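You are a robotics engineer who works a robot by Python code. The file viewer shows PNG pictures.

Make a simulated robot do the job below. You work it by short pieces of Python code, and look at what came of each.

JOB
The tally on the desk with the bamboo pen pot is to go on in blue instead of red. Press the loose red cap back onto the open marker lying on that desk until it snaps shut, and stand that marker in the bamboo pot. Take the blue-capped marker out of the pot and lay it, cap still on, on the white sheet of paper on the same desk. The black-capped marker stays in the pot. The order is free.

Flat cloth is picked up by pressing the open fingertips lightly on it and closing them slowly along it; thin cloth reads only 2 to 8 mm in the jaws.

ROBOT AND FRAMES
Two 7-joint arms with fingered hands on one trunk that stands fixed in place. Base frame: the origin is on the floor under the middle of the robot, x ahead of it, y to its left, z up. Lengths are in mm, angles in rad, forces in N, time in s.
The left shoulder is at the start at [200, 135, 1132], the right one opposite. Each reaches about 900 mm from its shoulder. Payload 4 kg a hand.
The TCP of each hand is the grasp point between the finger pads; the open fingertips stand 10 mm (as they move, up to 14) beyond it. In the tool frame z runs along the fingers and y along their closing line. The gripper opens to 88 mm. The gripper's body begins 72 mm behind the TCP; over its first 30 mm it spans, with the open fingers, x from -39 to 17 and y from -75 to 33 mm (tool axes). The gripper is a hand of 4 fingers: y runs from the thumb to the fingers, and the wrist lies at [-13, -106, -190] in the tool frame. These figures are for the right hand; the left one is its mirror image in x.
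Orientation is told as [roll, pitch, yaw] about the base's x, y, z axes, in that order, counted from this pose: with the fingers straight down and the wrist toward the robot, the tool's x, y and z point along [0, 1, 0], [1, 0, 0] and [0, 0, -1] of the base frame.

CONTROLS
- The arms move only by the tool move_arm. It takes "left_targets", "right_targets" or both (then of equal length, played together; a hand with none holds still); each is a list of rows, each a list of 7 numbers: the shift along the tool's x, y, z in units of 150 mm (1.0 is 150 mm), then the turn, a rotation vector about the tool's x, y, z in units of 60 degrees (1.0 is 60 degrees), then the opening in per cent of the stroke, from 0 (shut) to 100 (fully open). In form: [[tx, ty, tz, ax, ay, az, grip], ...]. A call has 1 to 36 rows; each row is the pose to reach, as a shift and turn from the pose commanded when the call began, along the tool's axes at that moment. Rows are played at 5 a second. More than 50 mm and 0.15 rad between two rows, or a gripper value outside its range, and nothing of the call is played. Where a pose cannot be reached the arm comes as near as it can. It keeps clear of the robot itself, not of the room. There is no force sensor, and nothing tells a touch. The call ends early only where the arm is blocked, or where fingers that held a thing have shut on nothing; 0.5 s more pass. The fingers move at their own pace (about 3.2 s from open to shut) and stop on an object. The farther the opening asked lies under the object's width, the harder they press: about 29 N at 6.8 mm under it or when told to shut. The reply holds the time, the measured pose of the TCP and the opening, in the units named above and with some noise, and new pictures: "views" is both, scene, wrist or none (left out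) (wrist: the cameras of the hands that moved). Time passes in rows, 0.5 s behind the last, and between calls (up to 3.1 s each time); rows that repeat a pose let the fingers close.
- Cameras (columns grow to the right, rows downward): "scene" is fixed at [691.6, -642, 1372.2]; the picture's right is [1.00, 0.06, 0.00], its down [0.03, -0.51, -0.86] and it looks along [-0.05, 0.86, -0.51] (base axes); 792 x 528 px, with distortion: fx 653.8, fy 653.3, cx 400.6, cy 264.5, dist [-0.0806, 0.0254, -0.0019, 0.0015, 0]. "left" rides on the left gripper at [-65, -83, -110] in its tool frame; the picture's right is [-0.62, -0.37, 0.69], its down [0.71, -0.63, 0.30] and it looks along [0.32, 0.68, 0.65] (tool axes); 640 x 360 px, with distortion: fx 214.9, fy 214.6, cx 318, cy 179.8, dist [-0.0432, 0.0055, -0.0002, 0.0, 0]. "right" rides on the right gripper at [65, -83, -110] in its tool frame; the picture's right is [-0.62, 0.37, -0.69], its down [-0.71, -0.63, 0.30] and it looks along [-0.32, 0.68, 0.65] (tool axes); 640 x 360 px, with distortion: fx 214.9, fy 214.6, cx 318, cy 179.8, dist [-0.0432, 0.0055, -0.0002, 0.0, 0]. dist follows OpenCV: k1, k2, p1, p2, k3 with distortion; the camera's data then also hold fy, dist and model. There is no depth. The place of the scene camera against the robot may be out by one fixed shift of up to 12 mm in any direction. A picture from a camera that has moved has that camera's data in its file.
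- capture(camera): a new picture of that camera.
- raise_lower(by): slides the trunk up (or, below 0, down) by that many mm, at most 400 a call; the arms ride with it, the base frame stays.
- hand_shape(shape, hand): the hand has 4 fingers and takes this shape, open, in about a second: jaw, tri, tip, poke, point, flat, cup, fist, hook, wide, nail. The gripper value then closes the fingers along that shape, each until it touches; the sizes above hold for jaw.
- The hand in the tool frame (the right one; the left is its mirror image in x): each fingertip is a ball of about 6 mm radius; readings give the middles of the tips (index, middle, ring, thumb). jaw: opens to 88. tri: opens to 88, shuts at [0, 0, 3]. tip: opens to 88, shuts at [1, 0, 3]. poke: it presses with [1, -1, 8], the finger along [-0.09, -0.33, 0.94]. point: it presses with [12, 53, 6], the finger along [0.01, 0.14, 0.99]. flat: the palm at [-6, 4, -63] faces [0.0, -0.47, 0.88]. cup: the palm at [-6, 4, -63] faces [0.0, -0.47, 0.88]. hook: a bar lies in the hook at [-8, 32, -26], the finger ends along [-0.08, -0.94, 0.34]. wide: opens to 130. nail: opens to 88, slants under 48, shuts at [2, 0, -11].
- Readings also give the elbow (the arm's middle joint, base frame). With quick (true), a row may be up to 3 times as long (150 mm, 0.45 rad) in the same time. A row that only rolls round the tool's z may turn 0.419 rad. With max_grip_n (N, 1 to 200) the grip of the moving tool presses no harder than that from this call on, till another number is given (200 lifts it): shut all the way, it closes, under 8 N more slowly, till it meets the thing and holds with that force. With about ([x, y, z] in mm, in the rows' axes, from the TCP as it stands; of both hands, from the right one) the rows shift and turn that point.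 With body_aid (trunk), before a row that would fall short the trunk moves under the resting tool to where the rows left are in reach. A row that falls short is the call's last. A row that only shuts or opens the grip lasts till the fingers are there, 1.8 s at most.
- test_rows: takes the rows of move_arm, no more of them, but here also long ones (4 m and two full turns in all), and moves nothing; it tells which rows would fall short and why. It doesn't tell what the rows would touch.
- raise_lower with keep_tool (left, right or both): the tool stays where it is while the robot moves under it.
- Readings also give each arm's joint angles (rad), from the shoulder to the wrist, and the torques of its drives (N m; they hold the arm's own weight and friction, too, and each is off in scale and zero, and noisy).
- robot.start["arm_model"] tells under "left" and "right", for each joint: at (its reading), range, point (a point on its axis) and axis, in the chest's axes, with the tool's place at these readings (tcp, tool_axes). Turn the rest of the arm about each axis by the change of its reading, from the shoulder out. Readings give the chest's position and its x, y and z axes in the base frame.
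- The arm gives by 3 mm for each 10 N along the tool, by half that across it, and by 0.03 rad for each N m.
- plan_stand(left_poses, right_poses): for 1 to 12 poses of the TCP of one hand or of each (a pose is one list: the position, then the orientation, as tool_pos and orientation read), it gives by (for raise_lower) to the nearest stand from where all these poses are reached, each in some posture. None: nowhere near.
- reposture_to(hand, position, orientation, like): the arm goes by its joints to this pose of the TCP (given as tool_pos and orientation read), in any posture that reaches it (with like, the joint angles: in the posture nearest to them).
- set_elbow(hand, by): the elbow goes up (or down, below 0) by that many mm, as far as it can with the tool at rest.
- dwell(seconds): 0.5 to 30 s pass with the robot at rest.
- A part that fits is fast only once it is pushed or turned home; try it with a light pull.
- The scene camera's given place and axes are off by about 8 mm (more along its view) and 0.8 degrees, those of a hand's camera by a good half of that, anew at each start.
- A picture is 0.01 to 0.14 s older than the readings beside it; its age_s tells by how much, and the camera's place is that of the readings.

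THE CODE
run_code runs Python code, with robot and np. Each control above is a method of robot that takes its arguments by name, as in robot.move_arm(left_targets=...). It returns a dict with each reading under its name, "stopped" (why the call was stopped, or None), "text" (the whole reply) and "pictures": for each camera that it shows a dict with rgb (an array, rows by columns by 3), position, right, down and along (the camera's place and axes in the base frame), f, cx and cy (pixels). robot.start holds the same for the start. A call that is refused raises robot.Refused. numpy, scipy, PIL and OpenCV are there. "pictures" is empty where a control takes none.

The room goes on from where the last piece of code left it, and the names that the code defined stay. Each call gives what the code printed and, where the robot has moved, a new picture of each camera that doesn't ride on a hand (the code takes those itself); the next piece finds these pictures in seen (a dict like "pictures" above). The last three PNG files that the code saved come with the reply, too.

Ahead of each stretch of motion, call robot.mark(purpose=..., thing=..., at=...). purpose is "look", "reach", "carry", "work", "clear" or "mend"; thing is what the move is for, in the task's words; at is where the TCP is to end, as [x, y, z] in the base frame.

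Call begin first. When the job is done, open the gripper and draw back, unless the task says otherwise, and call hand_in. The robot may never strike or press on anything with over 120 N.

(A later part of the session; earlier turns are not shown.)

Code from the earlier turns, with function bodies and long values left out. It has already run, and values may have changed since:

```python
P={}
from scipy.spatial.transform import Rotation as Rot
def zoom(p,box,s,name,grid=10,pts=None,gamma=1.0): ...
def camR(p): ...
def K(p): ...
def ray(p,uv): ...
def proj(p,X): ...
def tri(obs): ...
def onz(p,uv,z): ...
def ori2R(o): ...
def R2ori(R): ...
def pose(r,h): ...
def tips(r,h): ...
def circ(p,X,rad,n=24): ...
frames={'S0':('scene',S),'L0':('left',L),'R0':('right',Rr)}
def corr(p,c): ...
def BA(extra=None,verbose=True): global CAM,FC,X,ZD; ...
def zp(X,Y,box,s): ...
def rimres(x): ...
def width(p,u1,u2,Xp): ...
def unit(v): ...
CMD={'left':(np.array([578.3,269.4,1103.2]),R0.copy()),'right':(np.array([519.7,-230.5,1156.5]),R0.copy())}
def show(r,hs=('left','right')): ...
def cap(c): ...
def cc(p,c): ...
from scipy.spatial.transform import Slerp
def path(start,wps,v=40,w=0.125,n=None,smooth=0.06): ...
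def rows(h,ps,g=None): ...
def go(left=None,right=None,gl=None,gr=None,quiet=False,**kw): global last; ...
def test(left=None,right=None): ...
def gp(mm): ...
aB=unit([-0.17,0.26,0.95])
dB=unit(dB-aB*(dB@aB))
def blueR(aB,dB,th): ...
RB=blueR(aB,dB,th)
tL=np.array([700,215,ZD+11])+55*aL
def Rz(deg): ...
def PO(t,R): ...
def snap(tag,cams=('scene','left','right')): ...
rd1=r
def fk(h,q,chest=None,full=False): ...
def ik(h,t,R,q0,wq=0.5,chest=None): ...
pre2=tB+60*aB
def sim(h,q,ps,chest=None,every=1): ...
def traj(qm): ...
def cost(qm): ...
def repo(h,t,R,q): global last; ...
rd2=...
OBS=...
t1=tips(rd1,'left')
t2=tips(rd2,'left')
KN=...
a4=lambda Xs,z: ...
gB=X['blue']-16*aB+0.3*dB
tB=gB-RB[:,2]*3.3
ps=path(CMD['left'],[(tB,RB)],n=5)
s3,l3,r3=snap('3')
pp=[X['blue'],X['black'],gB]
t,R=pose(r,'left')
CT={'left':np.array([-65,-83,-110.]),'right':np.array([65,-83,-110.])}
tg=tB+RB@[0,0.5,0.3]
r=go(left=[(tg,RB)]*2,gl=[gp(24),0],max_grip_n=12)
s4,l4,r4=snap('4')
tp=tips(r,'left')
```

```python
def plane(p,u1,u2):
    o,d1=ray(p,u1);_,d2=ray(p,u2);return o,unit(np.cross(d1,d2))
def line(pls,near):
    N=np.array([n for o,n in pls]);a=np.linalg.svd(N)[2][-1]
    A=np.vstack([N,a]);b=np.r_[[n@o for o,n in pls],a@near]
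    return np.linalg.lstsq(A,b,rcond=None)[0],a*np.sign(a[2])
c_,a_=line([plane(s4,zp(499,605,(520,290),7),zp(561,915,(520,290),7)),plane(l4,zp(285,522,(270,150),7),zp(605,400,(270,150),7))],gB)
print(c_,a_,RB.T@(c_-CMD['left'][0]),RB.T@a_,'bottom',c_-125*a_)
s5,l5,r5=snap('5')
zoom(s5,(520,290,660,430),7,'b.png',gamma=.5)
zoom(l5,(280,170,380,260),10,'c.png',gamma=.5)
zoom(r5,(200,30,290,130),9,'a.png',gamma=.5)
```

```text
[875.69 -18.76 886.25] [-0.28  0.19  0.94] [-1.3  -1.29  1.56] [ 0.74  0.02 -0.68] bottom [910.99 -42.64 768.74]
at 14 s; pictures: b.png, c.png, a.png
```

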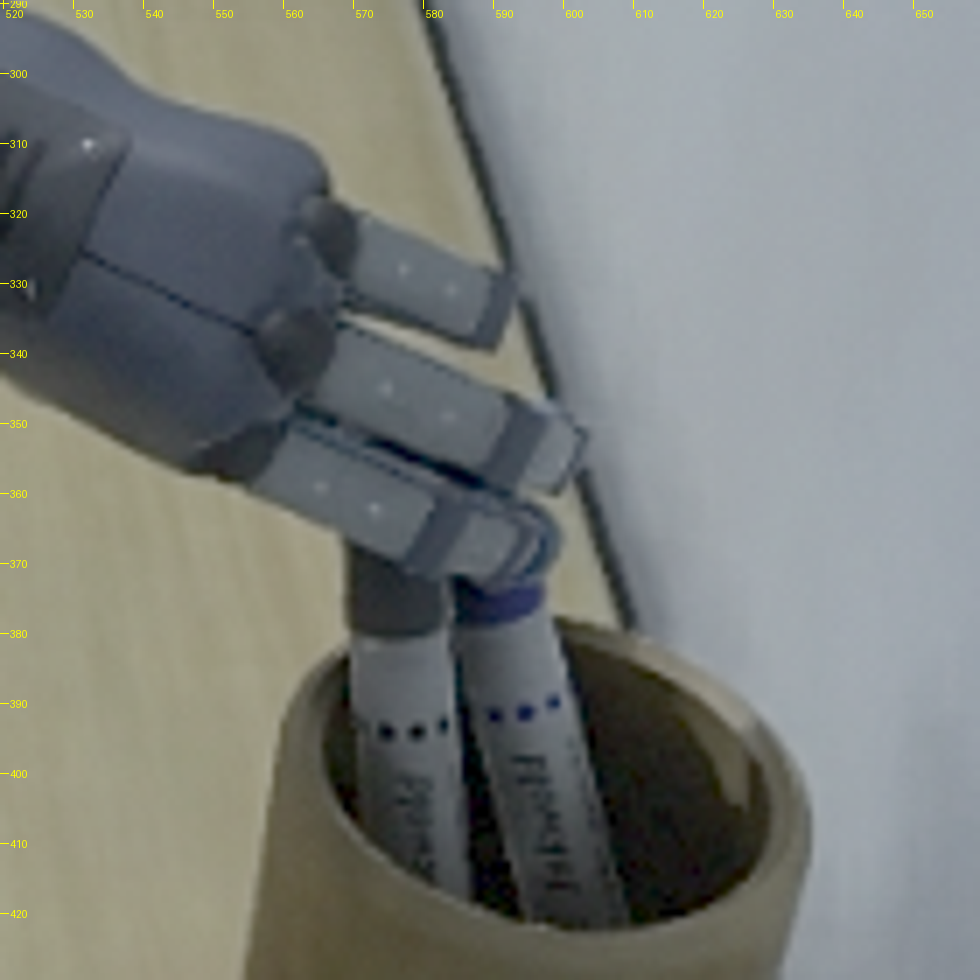

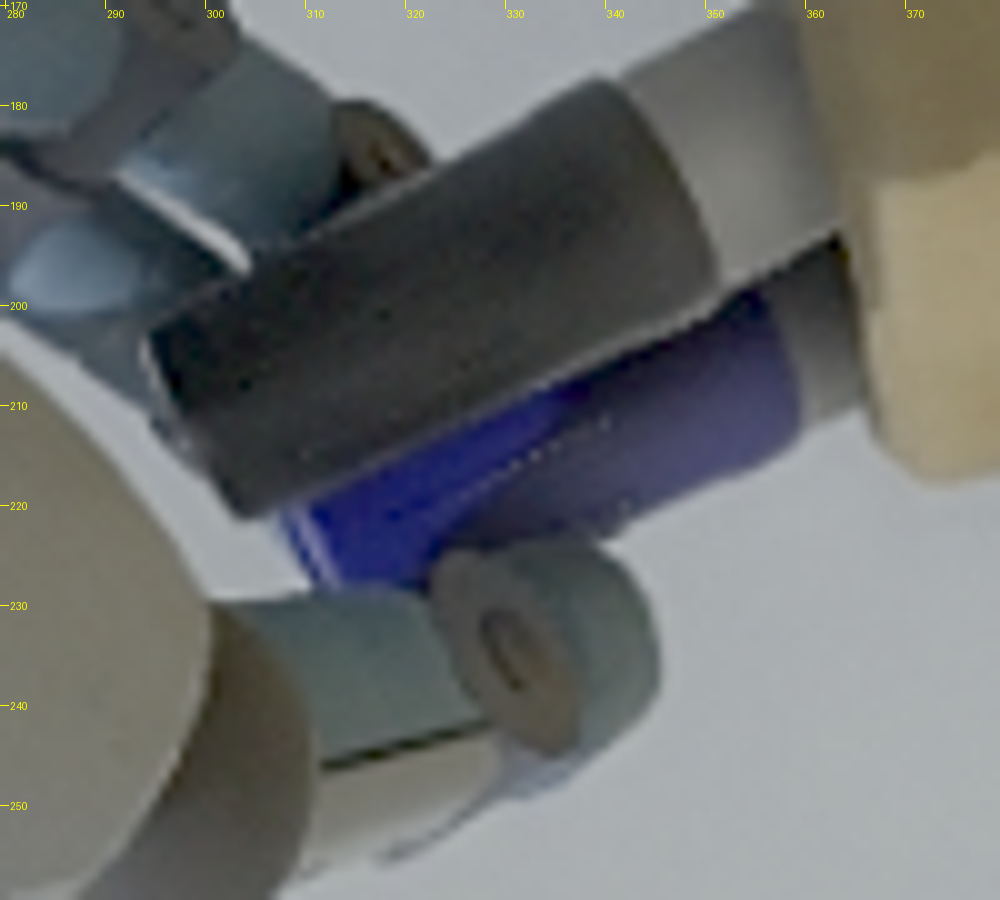

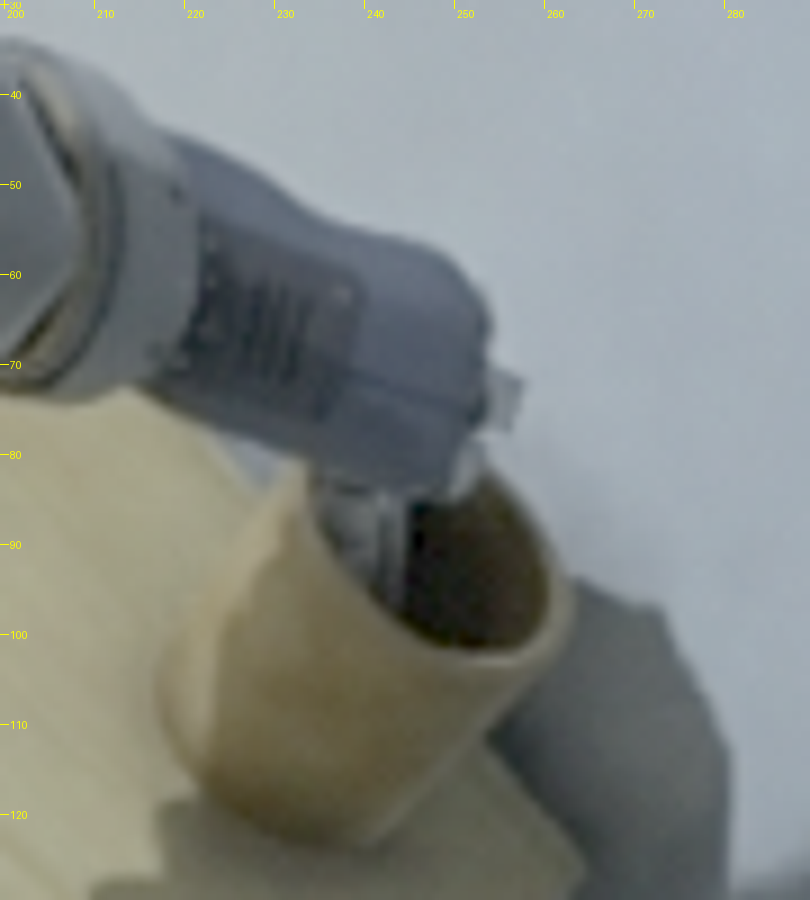

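```python
up=unit([-0.24,0.10,0.96]); tg0=CMD['left'][0].copy()
robot.mark(purpose='carry',thing='blue-capped marker',at=[*map(float,tL)])
r=go(left=path(CMD['left'],[(tg0+45*up,RB)],n=5),gl=0)
s5,l5,r5=snap('5')
zoom(s5,(510,260,660,500),5,'b.png',gamma=.5)
zoom(l5,(270,130,450,270),6,'c.png',gamma=.5)
```

```text
t 15.4 stopped None chest [201.4, 0.1, 1131.2]
left [865.5 -14.7 931. ] err [ 1.    0.37 -0.92] [0.08 0.03 0.13] grip 8.1 [[-8.6, 11.4, 4.6], [8.2, 5.0, 2.6], [21.0, -2.9, -55.5], [0.2, -11.5, 1.0]] 
   q [-0.11, 1.016, 0.096, 1.756, -0.255, -0.972, -0.965] tau [-0.31, -19.43, 1.0, -3.87, 0.03, -0.82, -0.06] elbow [520.2, 94.1, 1292.0]
at 15 s; pictures: scene, b.png, c.png
```

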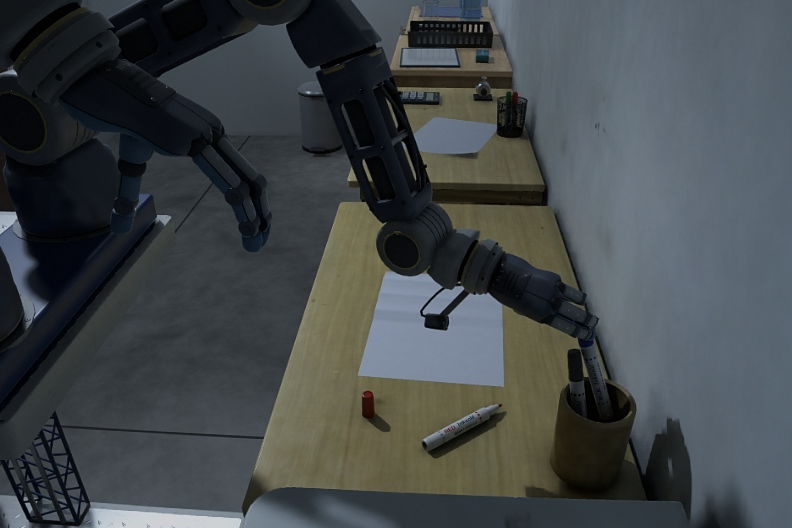

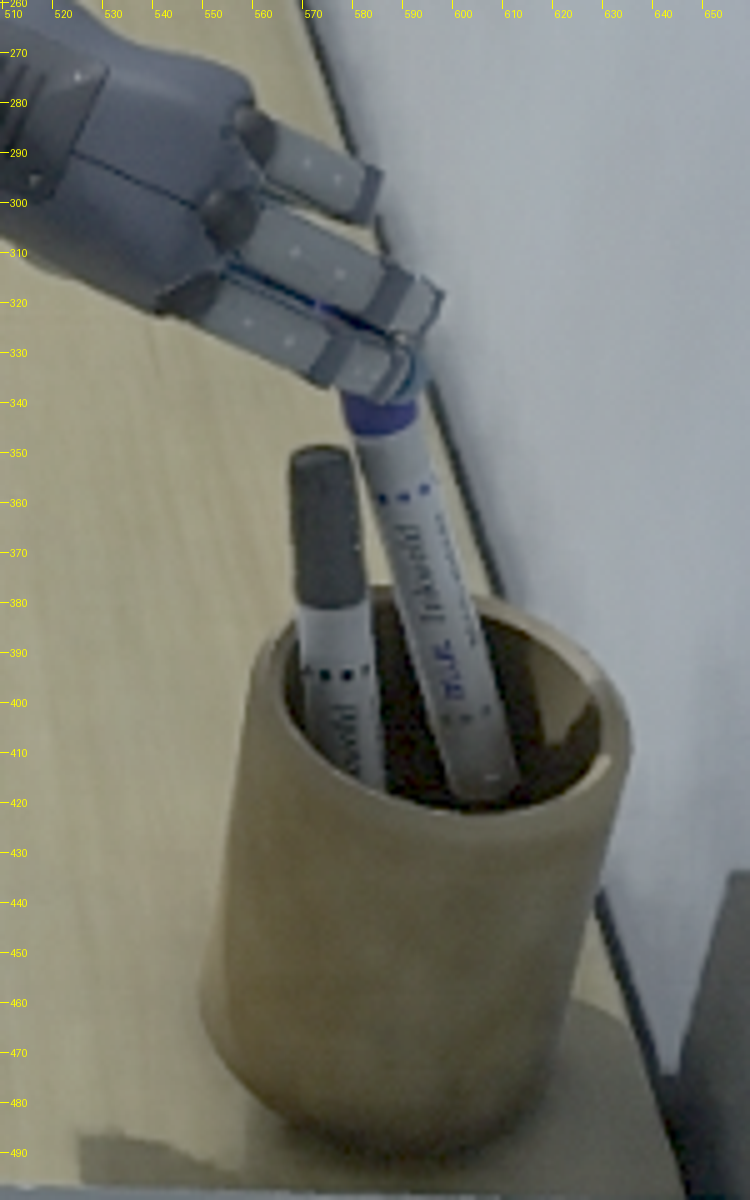

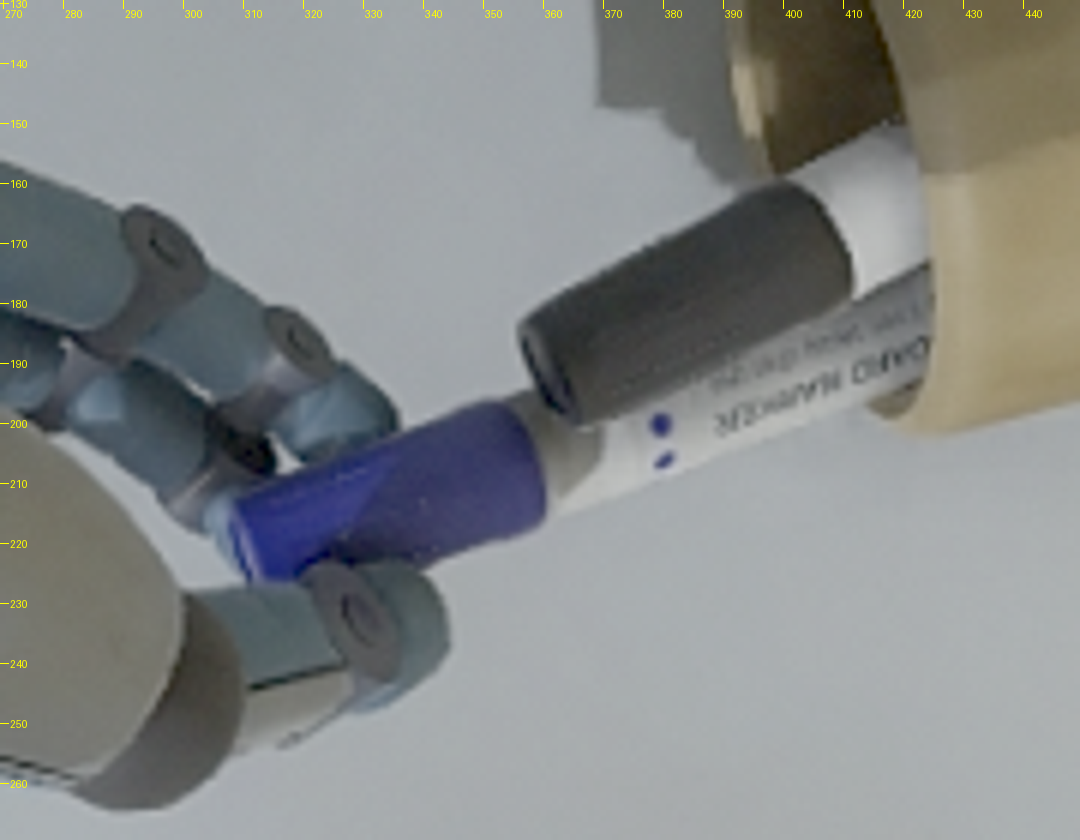

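```python
bS=(510,260);bL=(270,130)
c_,a_=line([plane(s5,zp(384,425,bS,5),zp(487,790,bS,5)),plane(l5,zp(245,545,bL,6),zp(915,330,bL,6))],CMD['left'][0])
ct=RB.T@(c_-CMD['left'][0]);at=RB.T@a_
print(c_,a_,ct,at,'bottom',c_-125*a_)
for f in np.array(r['left_fingertips']):
    v=f-ct; print(v@at,v-at*(v@at),np.linalg.norm(v-at*(v@at)))
s6,l6,r6=snap('6')
zoom(s6,(510,260,660,500),5,'b.png',gamma=.5)
zoom(l6,(270,130,450,270),6,'c.png',gamma=.5,pts=np.vstack([circ(l6,CMD['left'][0]+RB@x,6) for x in np.array(r['left_fingertips'])]))
```

```text
[862.23 -15.94 931.2 ] [-0.35  0.15  0.92] [-1.84 -0.32 -1.71] [ 0.68  0.02 -0.73] bottom [905.93 -34.56 815.58]
-8.966294356891536 [-0.67 11.92 -0.26] 11.938179291908176
3.7813277263075644 [7.47 5.23 7.09] 11.54826266167979
54.890629920735236 [-14.49  -3.8  -13.56] 20.201253901737463
-0.8519985920022053 [  2.62 -11.16   2.09] 11.654868515841661
at 15 s; pictures: b.png, c.png
```

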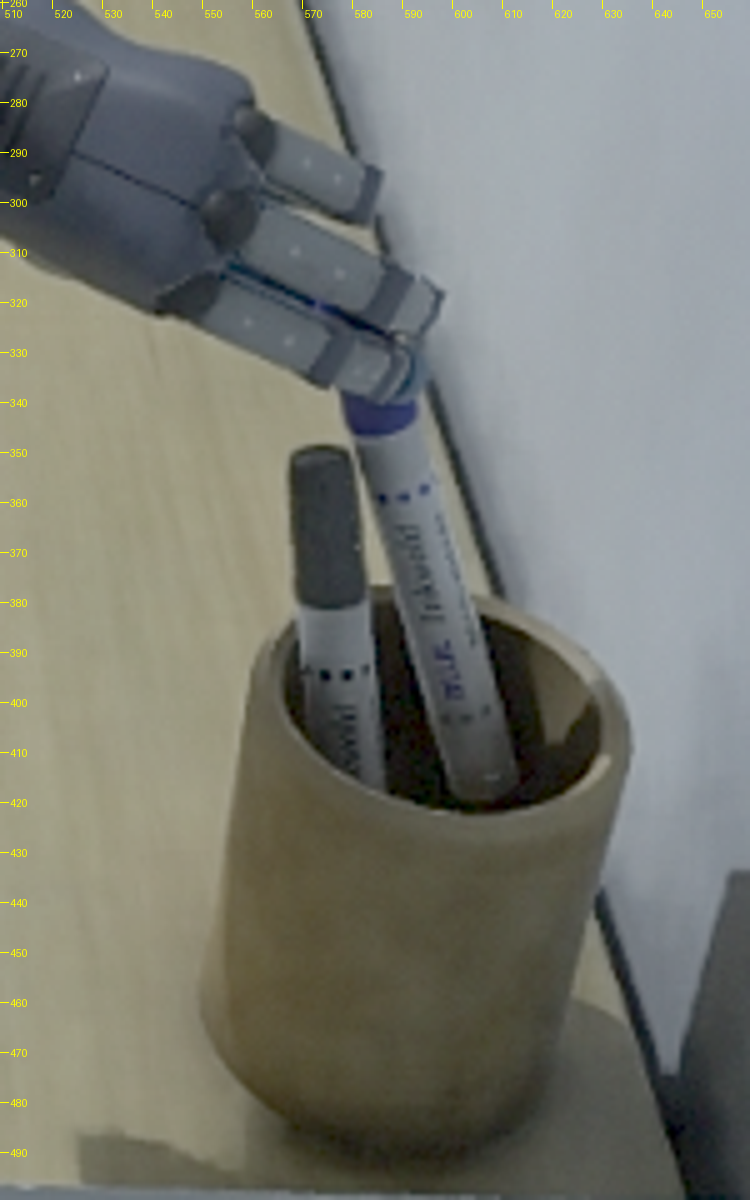

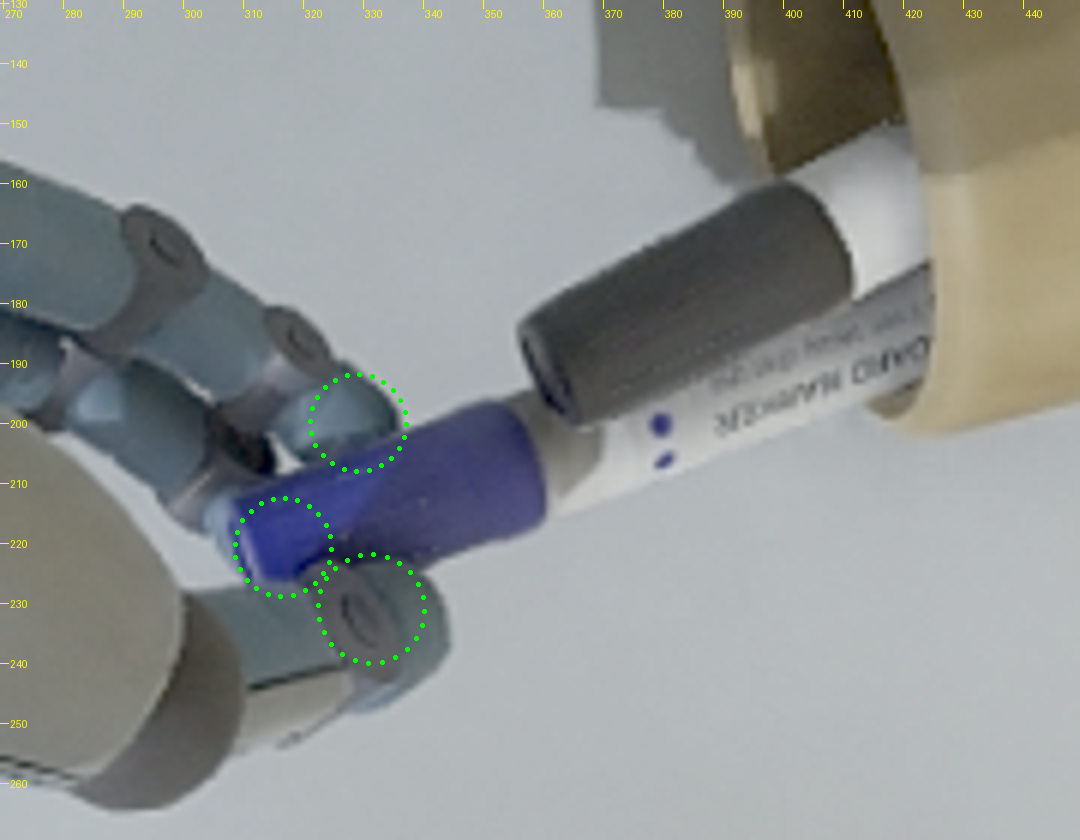

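```python
r=go(left=path(CMD['left'],[(CMD['left'][0]+[-19,0,60],RB)],n=5),gl=0)
s5,l5,r5=snap('5')
zoom(s5,(500,220,660,430),5,'b.png',gamma=.5)
zoom(l5,(270,130,450,270),6,'c.png',gamma=.5)
```

```text
t 16.9 stopped None chest [201.4, 0.1, 1131.2]
left [845.3 -14.4 990.8] err [-0.2   0.67 -1.12] [0.16 0.   0.15] grip 7.6 [[-8.6, 11.4, 4.6], [8.0, 4.9, 2.0], [21.0, -2.9, -55.5], [0.2, -11.5, 1.0]] 
   q [-0.113, 0.846, 0.101, 1.881, -0.241, -0.93, -0.955] tau [-0.43, -18.06, 0.97, -4.48, 0.0, -0.77, 0.03] elbow [492.7, 96.7, 1340.2]
at 17 s; pictures: scene, b.png, c.png
```

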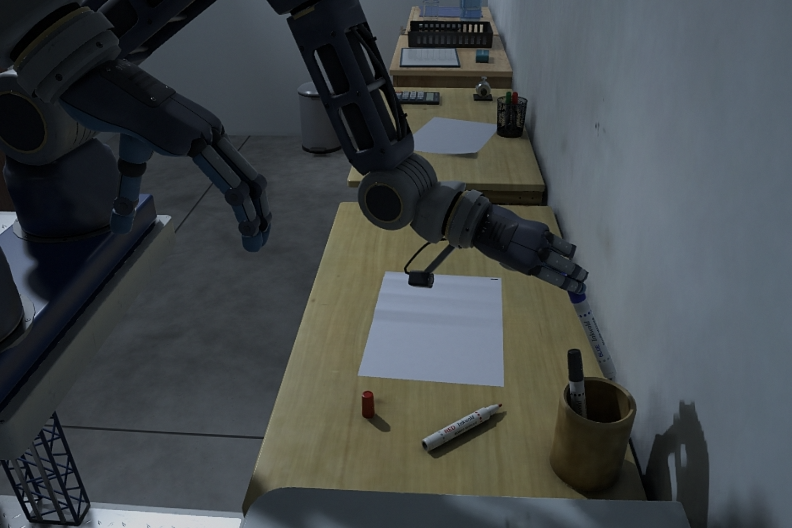

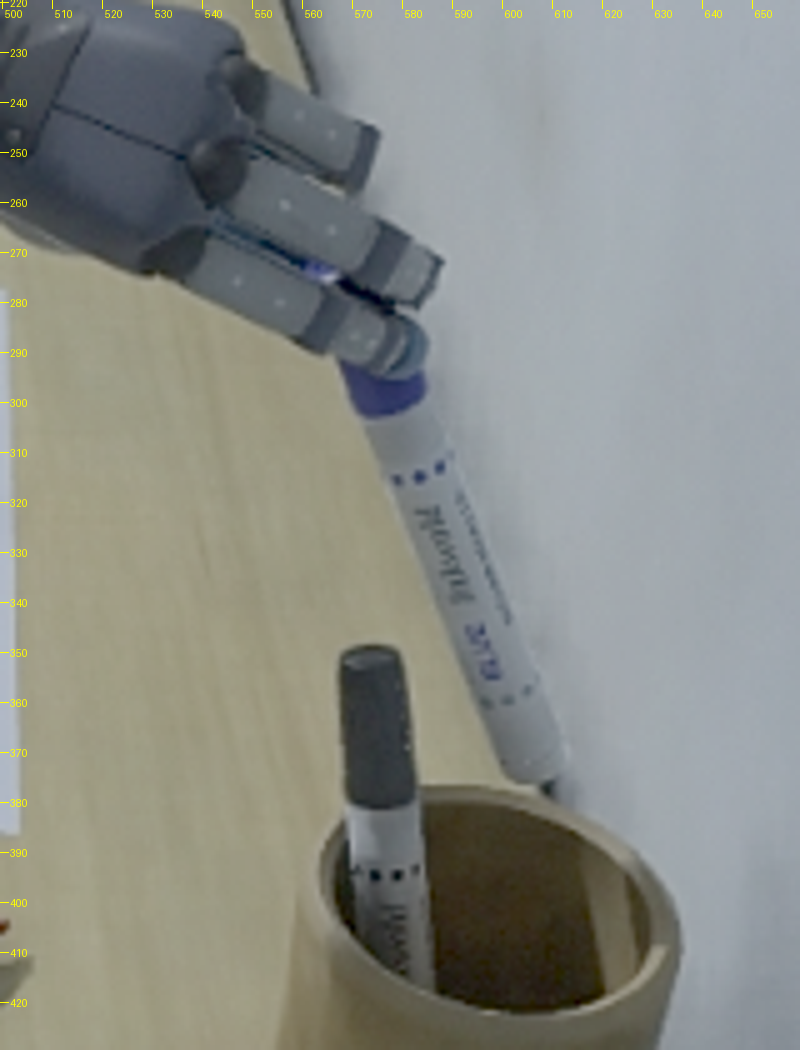

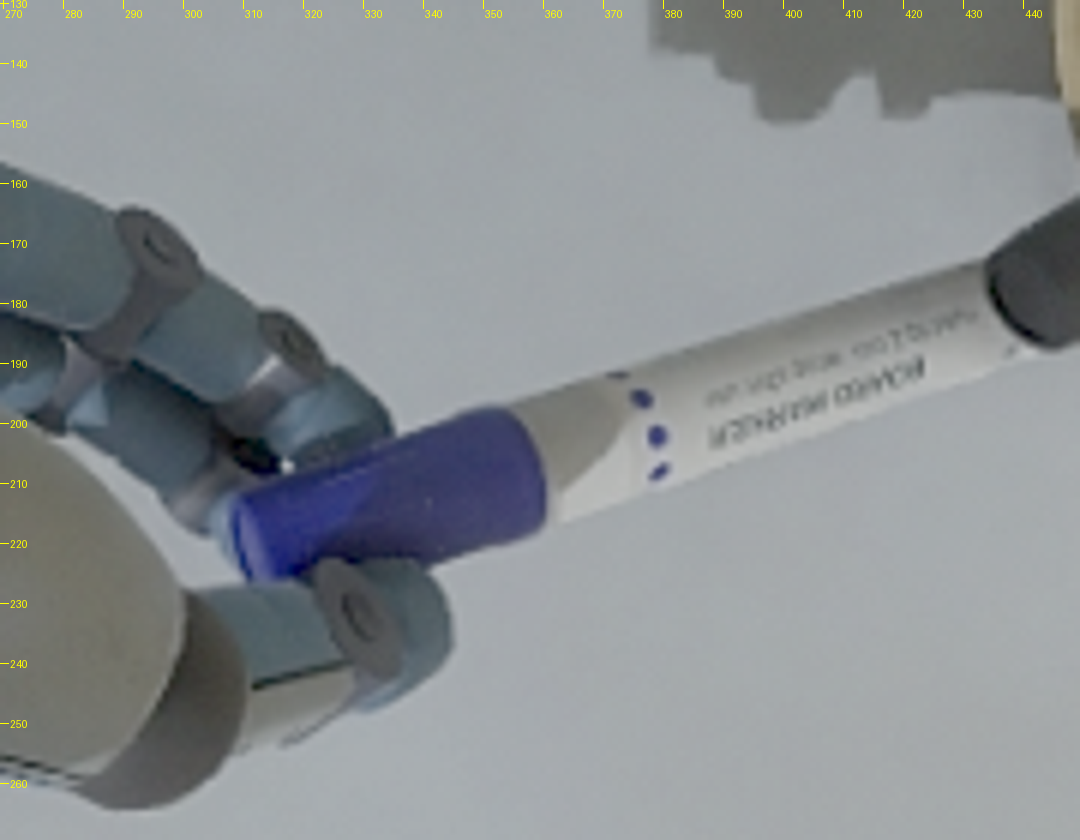

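```python
bS=(500,220)
c_,a_=line([plane(s5,zp(390,400,bS,5),zp(536,765,bS,5)),plane(l5,zp(245,545,bL,6),zp(980,313,bL,6))],CMD['left'][0])
def along(p,u,c,a):
    o,d=ray(p,u); return np.linalg.lstsq(np.array([a,-d]).T,o-c,rcond=None)[0][0]
ct=RB.T@(c_-CMD['left'][0]);at=RB.T@a_
print(c_,a_,ct,at,np.degrees(np.arccos(-at[2])),'top',along(l5,zp(245,545,bL,6),c_,a_),'bottom',along(s5,zp(536,768,bS,5),c_,a_))
for f in np.array(r['left_fingertips']):
    v=f-ct; print(v@at,v-at*(v@at),np.linalg.norm(v-at*(v@at)))
s6,l6,r6=snap('6')
zoom(s6,(440,180,660,430),5,'b.png',gamma=.5)
zoom(r6,(150,0,300,110),7,'a.png',gamma=.5)
zoom(l6,(270,130,450,270),6,'c.png',gamma=.5)
```

```text
[841.87 -16.69 990.42] [-0.43  0.15  0.89] [-3.33 -0.4  -2.61] [ 0.62 -0.03 -0.78] 38.29555770634773 top 11.039831039177917 bottom -124.40825330120691
-9.230613453759585 [ 0.44 11.56 -0.03] 11.57270088202
3.2567405611923523 [9.31 5.39 7.17] 12.928985017234941
56.635620794862305 [-10.74  -1.03  -8.44] 13.695080452002278
-0.3628879344113183 [  3.75 -11.11   3.33] 12.186737677052335
at 17 s; pictures: b.png, a.png, c.png
```

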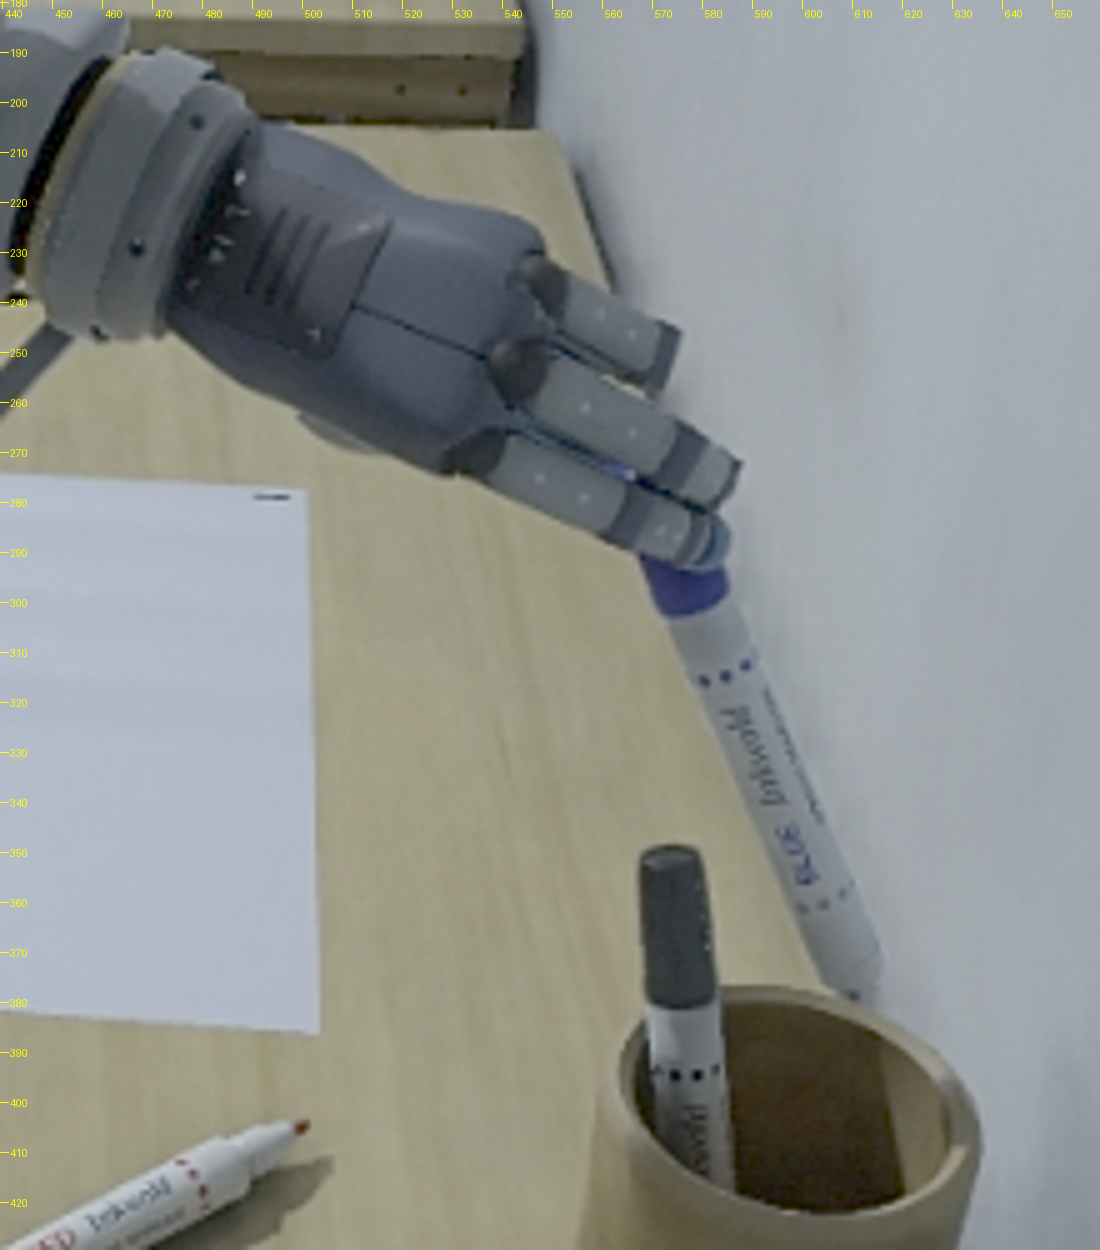

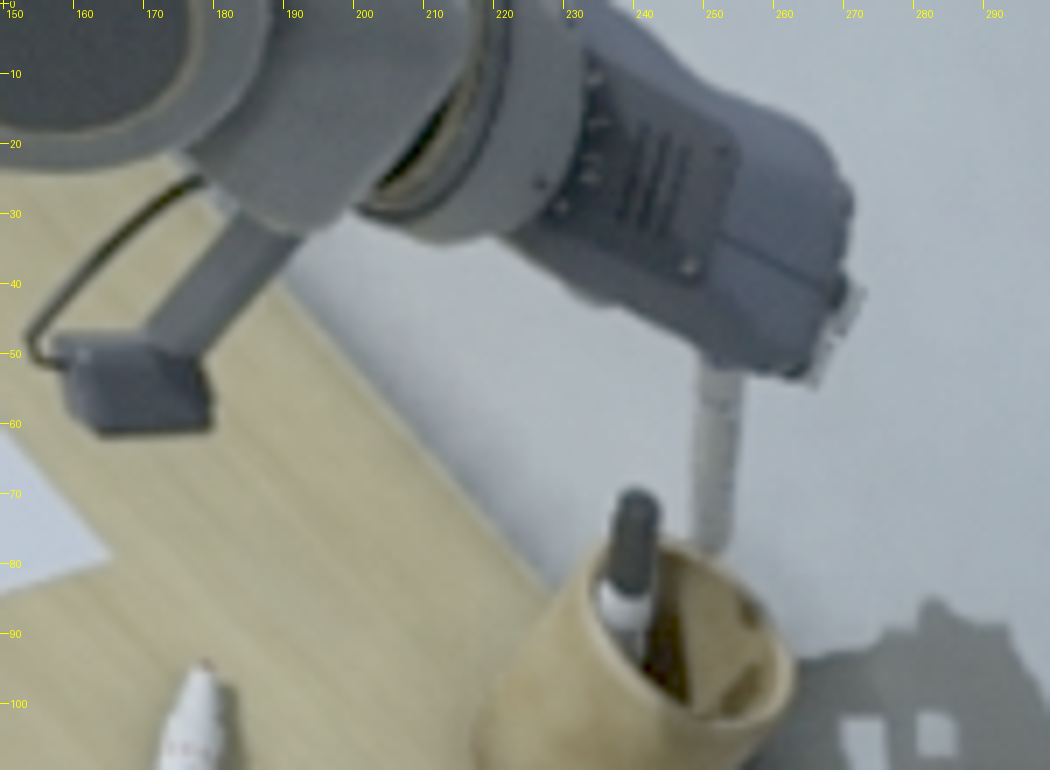

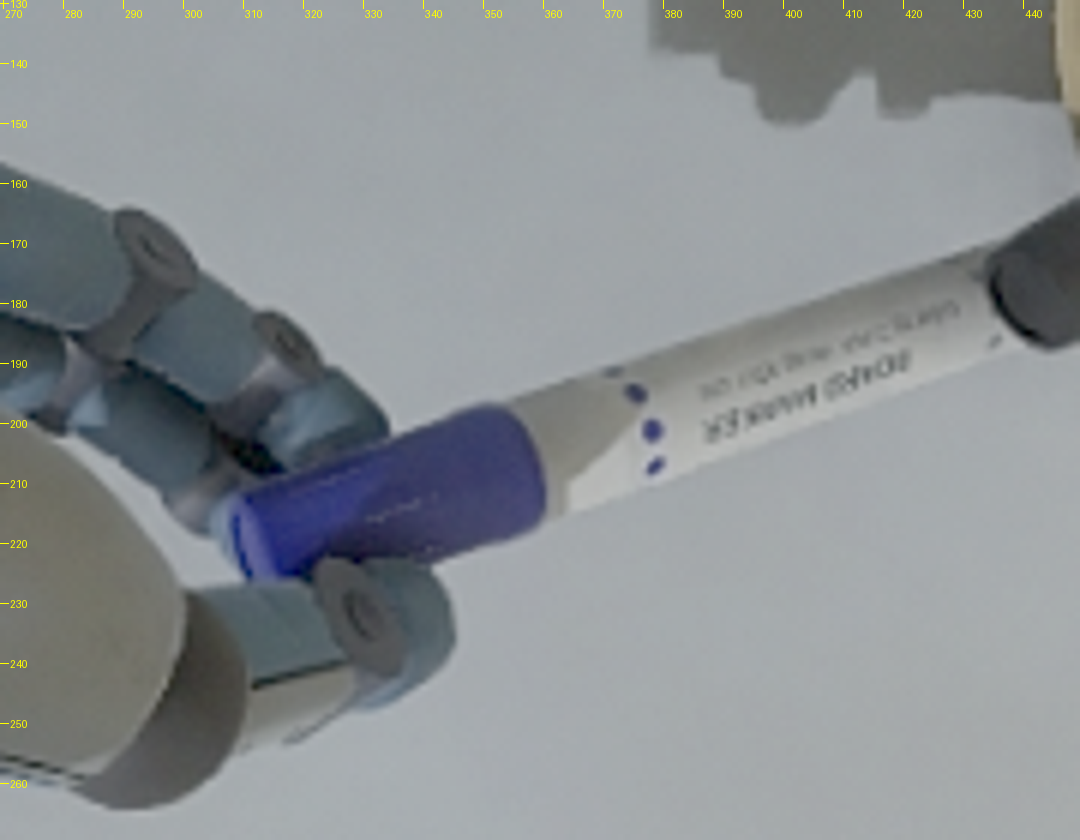

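```python
yw=np.radians(75); aL=np.array([np.cos(yw),np.sin(yw),0]); RL=blueR(aL,np.array([0,0,-1.]),np.radians(40)); tL=np.array([697,197,ZD+15])+57*aL
t0=CMD['left'][0]
Rmid=Slerp([0,1],Rot.from_matrix([RB,RL]))(0.06).as_matrix()
ps=path(CMD['left'],[(t0+[-22,80,0],Rmid),(tL+[0,0,50],RL)],w=0.125)
bt=np.array([-3.3,-.4,-2.6])+125*np.array([-0.57,0.03,0.82])
print(len(ps))
prev=CMD['left']
for t,R in ps: print(t,t+R@bt,round(np.linalg.norm(t-prev[0])),round(Rot.from_matrix(prev[1].T@R).magnitude(),3)); prev=(t,R)
test(left=ps+[(tL,RL)])
q=sim('left',np.array(r['left_joint angles']),ps+[(tL,RL)],every=3)
```

```text
21
[842.89  -5.72 991.8 ] [898.79 -24.41 881.92] 10 0.014
[838.02  11.57 991.46] [891.79  -8.9  880.83] 18 0.028
[831.06  35.23 990.14] [881.34  11.8  878.46] 25 0.045
[822.73  60.   985.7 ] [867.31  31.64 872.75] 27 0.074
[814.94  77.95 977.34] [851.99  42.86 863.57] 21 0.098
[807.67  91.29 966.78] [836.33  48.44 853.24] 19 0.111
[800.53 103.38 955.61] [820.78  52.42 843.62] 18 0.114
[793.41 115.31 944.36] [805.56  56.22 835.23] 18 0.114
[786.3  127.23 933.11] [790.78  60.12 828.11] 18 0.115
[779.18 139.14 921.86] [776.56  64.24 822.21] 18 0.115
[772.06 151.06 910.61] [762.98  68.67 817.45] 18 0.115
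[764.94 162.98 899.36] [750.12  73.53 813.76] 18 0.115
[757.83 174.9  888.11] [738.07  78.89 811.04] 18 0.115
[750.71 186.82 876.86] [726.89  84.85 809.16] 18 0.115
[743.59 198.74 865.61] [716.63  91.48 808.02] 18 0.115
[736.48 210.66 854.36] [707.32  98.85 807.47] 18 0.115
[729.36 222.57 843.11] [699.01 107.03 807.38] 18 0.115
[722.53 234.01 832.32] [691.98 115.67 807.59] 17 0.11
[717.24 242.87 823.96] [687.18 122.92 807.87] 13 0.085
[713.65 248.88 818.28] [684.23 128.14 808.07] 9 0.058
[711.75 252.06 815.28] [682.78 130.98 808.18] 5 0.03
every row is in reach
left fingertips at the last pose, as now bent (base frame): [[721.0, 243.0, 768.0], [715.0, 253.0, 758.0], [723.0, 307.0, 784.0], [700.0, 253.0, 765.0]]
[842.89  -5.72 991.8 ] [-0.09  0.84  0.1   1.89 -0.27 -0.93 -0.93] 0.0 [ 492.37  104.7  1343.8 ]
[822.73  60.   985.7 ] [ 0.08  0.8   0.12  1.97 -0.46 -0.91 -0.74] 0.0 [ 483.57  152.81 1356.78]
[800.53 103.38 955.61] [ 0.27  0.82  0.2   1.97 -0.69 -0.78 -0.39] 0.0 [ 479.34  204.31 1352.08]
[779.18 139.14 921.86] [ 0.46  0.89  0.3   1.9  -1.01 -0.65  0.05] 0.0 [ 475.27  259.84 1331.83]
[757.83 174.9  888.11] [ 0.57  0.98  0.29  1.79 -1.44 -0.64  0.64] 0.0 [ 475.27  298.45 1301.77]
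[736.48 210.66 854.36] [ 0.58  1.1   0.17  1.63 -1.75 -0.82  1.18] 0.0 [ 486.17  315.22 1262.27]
[717.24 242.87 823.96] [ 0.6   1.25  0.07  1.44 -1.9  -1.03  1.55] 0.0 [ 493.47  332.24 1211.68]
[711.75 252.06 765.28] [ 0.61  1.42  0.05  1.26 -1.93 -1.09  1.63] 0.0 [ 498.32  340.34 1148.03]
at 17 s; pictures: scene
```

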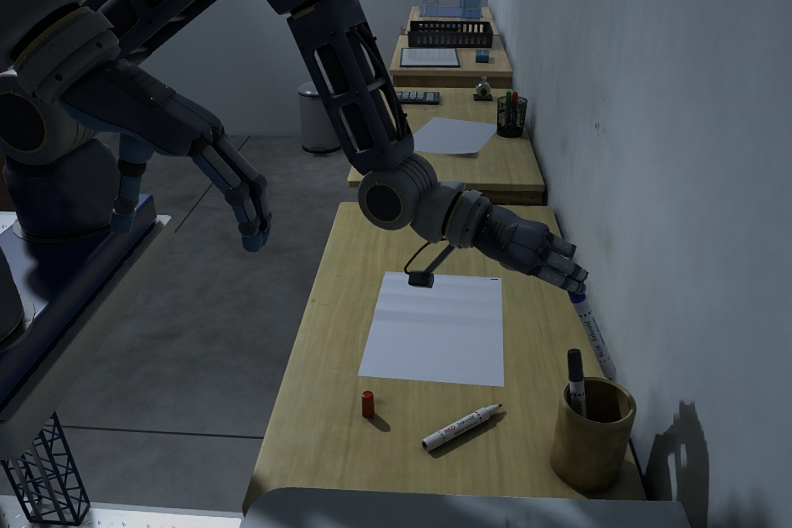

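```python
robot.mark(purpose='carry',thing='blue-capped marker',at=[*map(float,tL)])
r=go(left=ps,gl=0)
s7,l7,r7=snap('7'); rd7=r
zoom(s7,(340,170,520,400),5,'b.png',gamma=.6)
zoom(l7,(250,50,550,300),4,'c.png',gamma=.7,grid=20)
```

```text
t 22.5 stopped None chest [201.3, 0.6, 1131.0]
left [712.8 253.3 816.2] err [1.05 1.24 0.92] [-0.09 -0.04 -0.24] grip 7.1 [[-6.8, 11.2, 3.6], [8.2, 2.6, 2.7], [21.0, -2.9, -55.5], [0.2, -11.7, 2.0]] 
   q [0.644, 1.293, 0.103, 1.374, -1.984, -1.063, 1.662] tau [-0.35, -20.68, 1.87, -3.26, 0.33, -0.57, -0.04] elbow [489.0, 345.1, 1195.3]
at 22 s; pictures: scene, b.png, c.png
```

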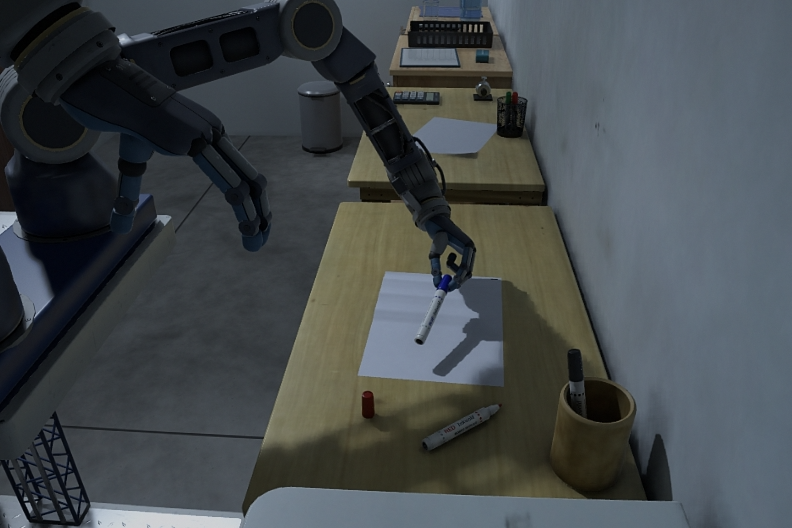

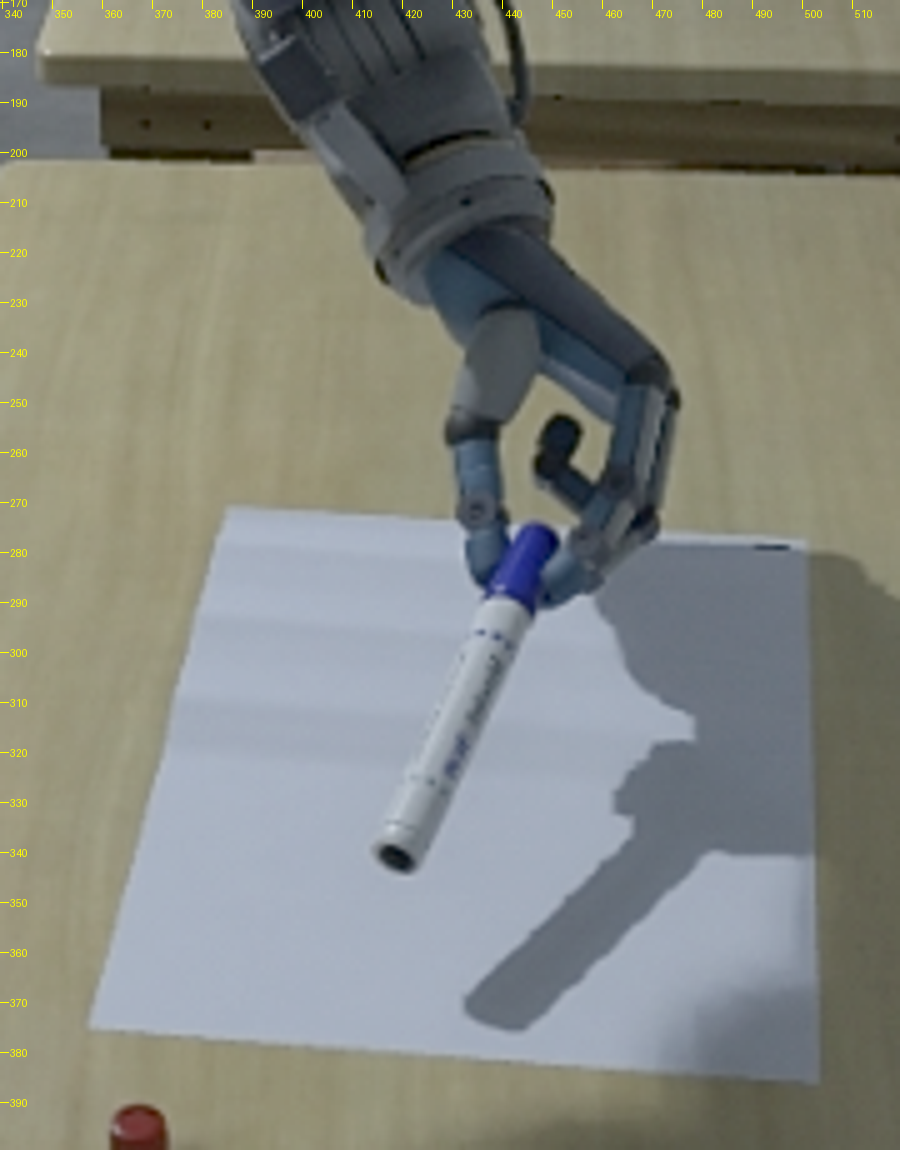

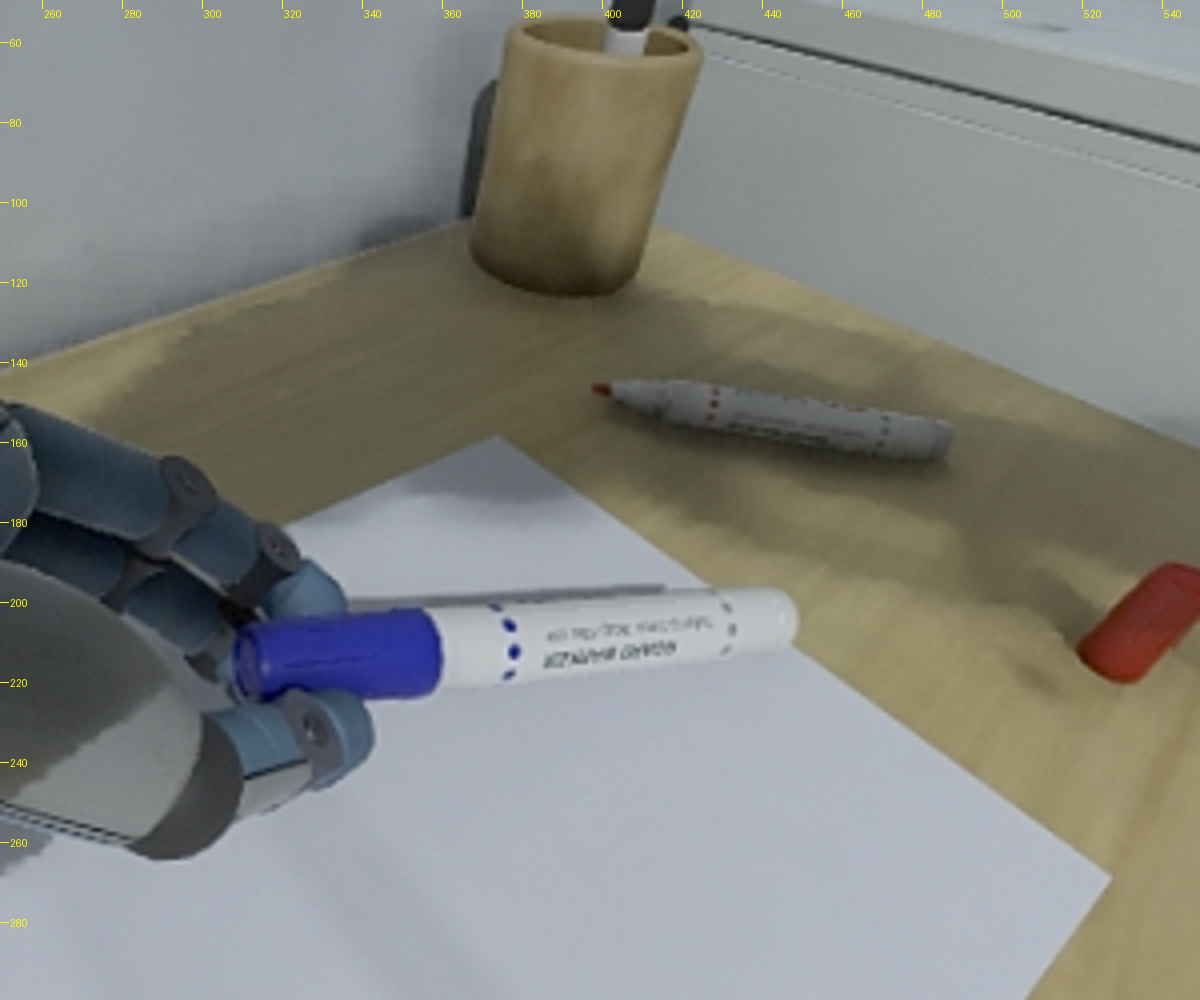

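```python
bS=(340,170);bL=(250,50)
e1=tri([(s7,zp(397,858,bS,5)),(l7,zp(783,617,bL,4))]);e2=tri([(s7,zp(540,535,bS,5)),(l7,zp(245,665,bL,4))])
print(e1,e2,np.linalg.norm(e1[0]-e2[0]))
dz=e2[0][2]-e1[0][2]
# lean the hand so that the free end meets the paper a little before the cap end is down
extra=float(np.clip(np.degrees(np.arcsin((dz-14)/136)),-10,6)); print('extra',extra)
RL2=blueR(aL,np.array([0,0,-1.]),np.radians(40-extra))
low=min((RL2@np.array(f))[2] for f in rd7['left_fingertips'])
tL2=np.array([tL[0]+5,tL[1],ZD+0.5+6.5+1.5-low]); print(tL2)
r=go(left=path(CMD['left'],[(tL2,RL2)],n=6),gl=0)
s8,l8,r8=snap('8'); rd8=r
zoom(s8,(340,200,520,400),5,'b.png',gamma=.6)
zoom(l8,(250,50,550,300),4,'c.png',gamma=.7,grid=20)
```

```text
(array([674.23, 132.87, 789.19]), [1.3, 1.3]) (array([715.89, 261.16, 822.47]), [0.1, 0.1]) 138.93346198486455
extra 6.0
[716.75 252.06 767.09]
t 24.2 stopped None chest [201.3, 0.6, 1131.1]
left [717.7 253.8 766.7] err [ 0.95  1.74 -0.39] [-0.03  0.01 -0.07] grip 5.0 [[-8.4, 11.5, 4.5], [6.9, 2.6, 2.0], [21.0, -2.9, -55.5], [-0.4, -10.7, 1.7]] 
   q [0.641, 1.482, 0.094, 1.159, -1.995, -1.166, 1.745] tau [-0.15, -21.34, 1.85, -3.29, 0.4, -0.46, -0.1] elbow [491.2, 350.2, 1126.5]
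at 24 s; pictures: scene, b.png, c.png
```

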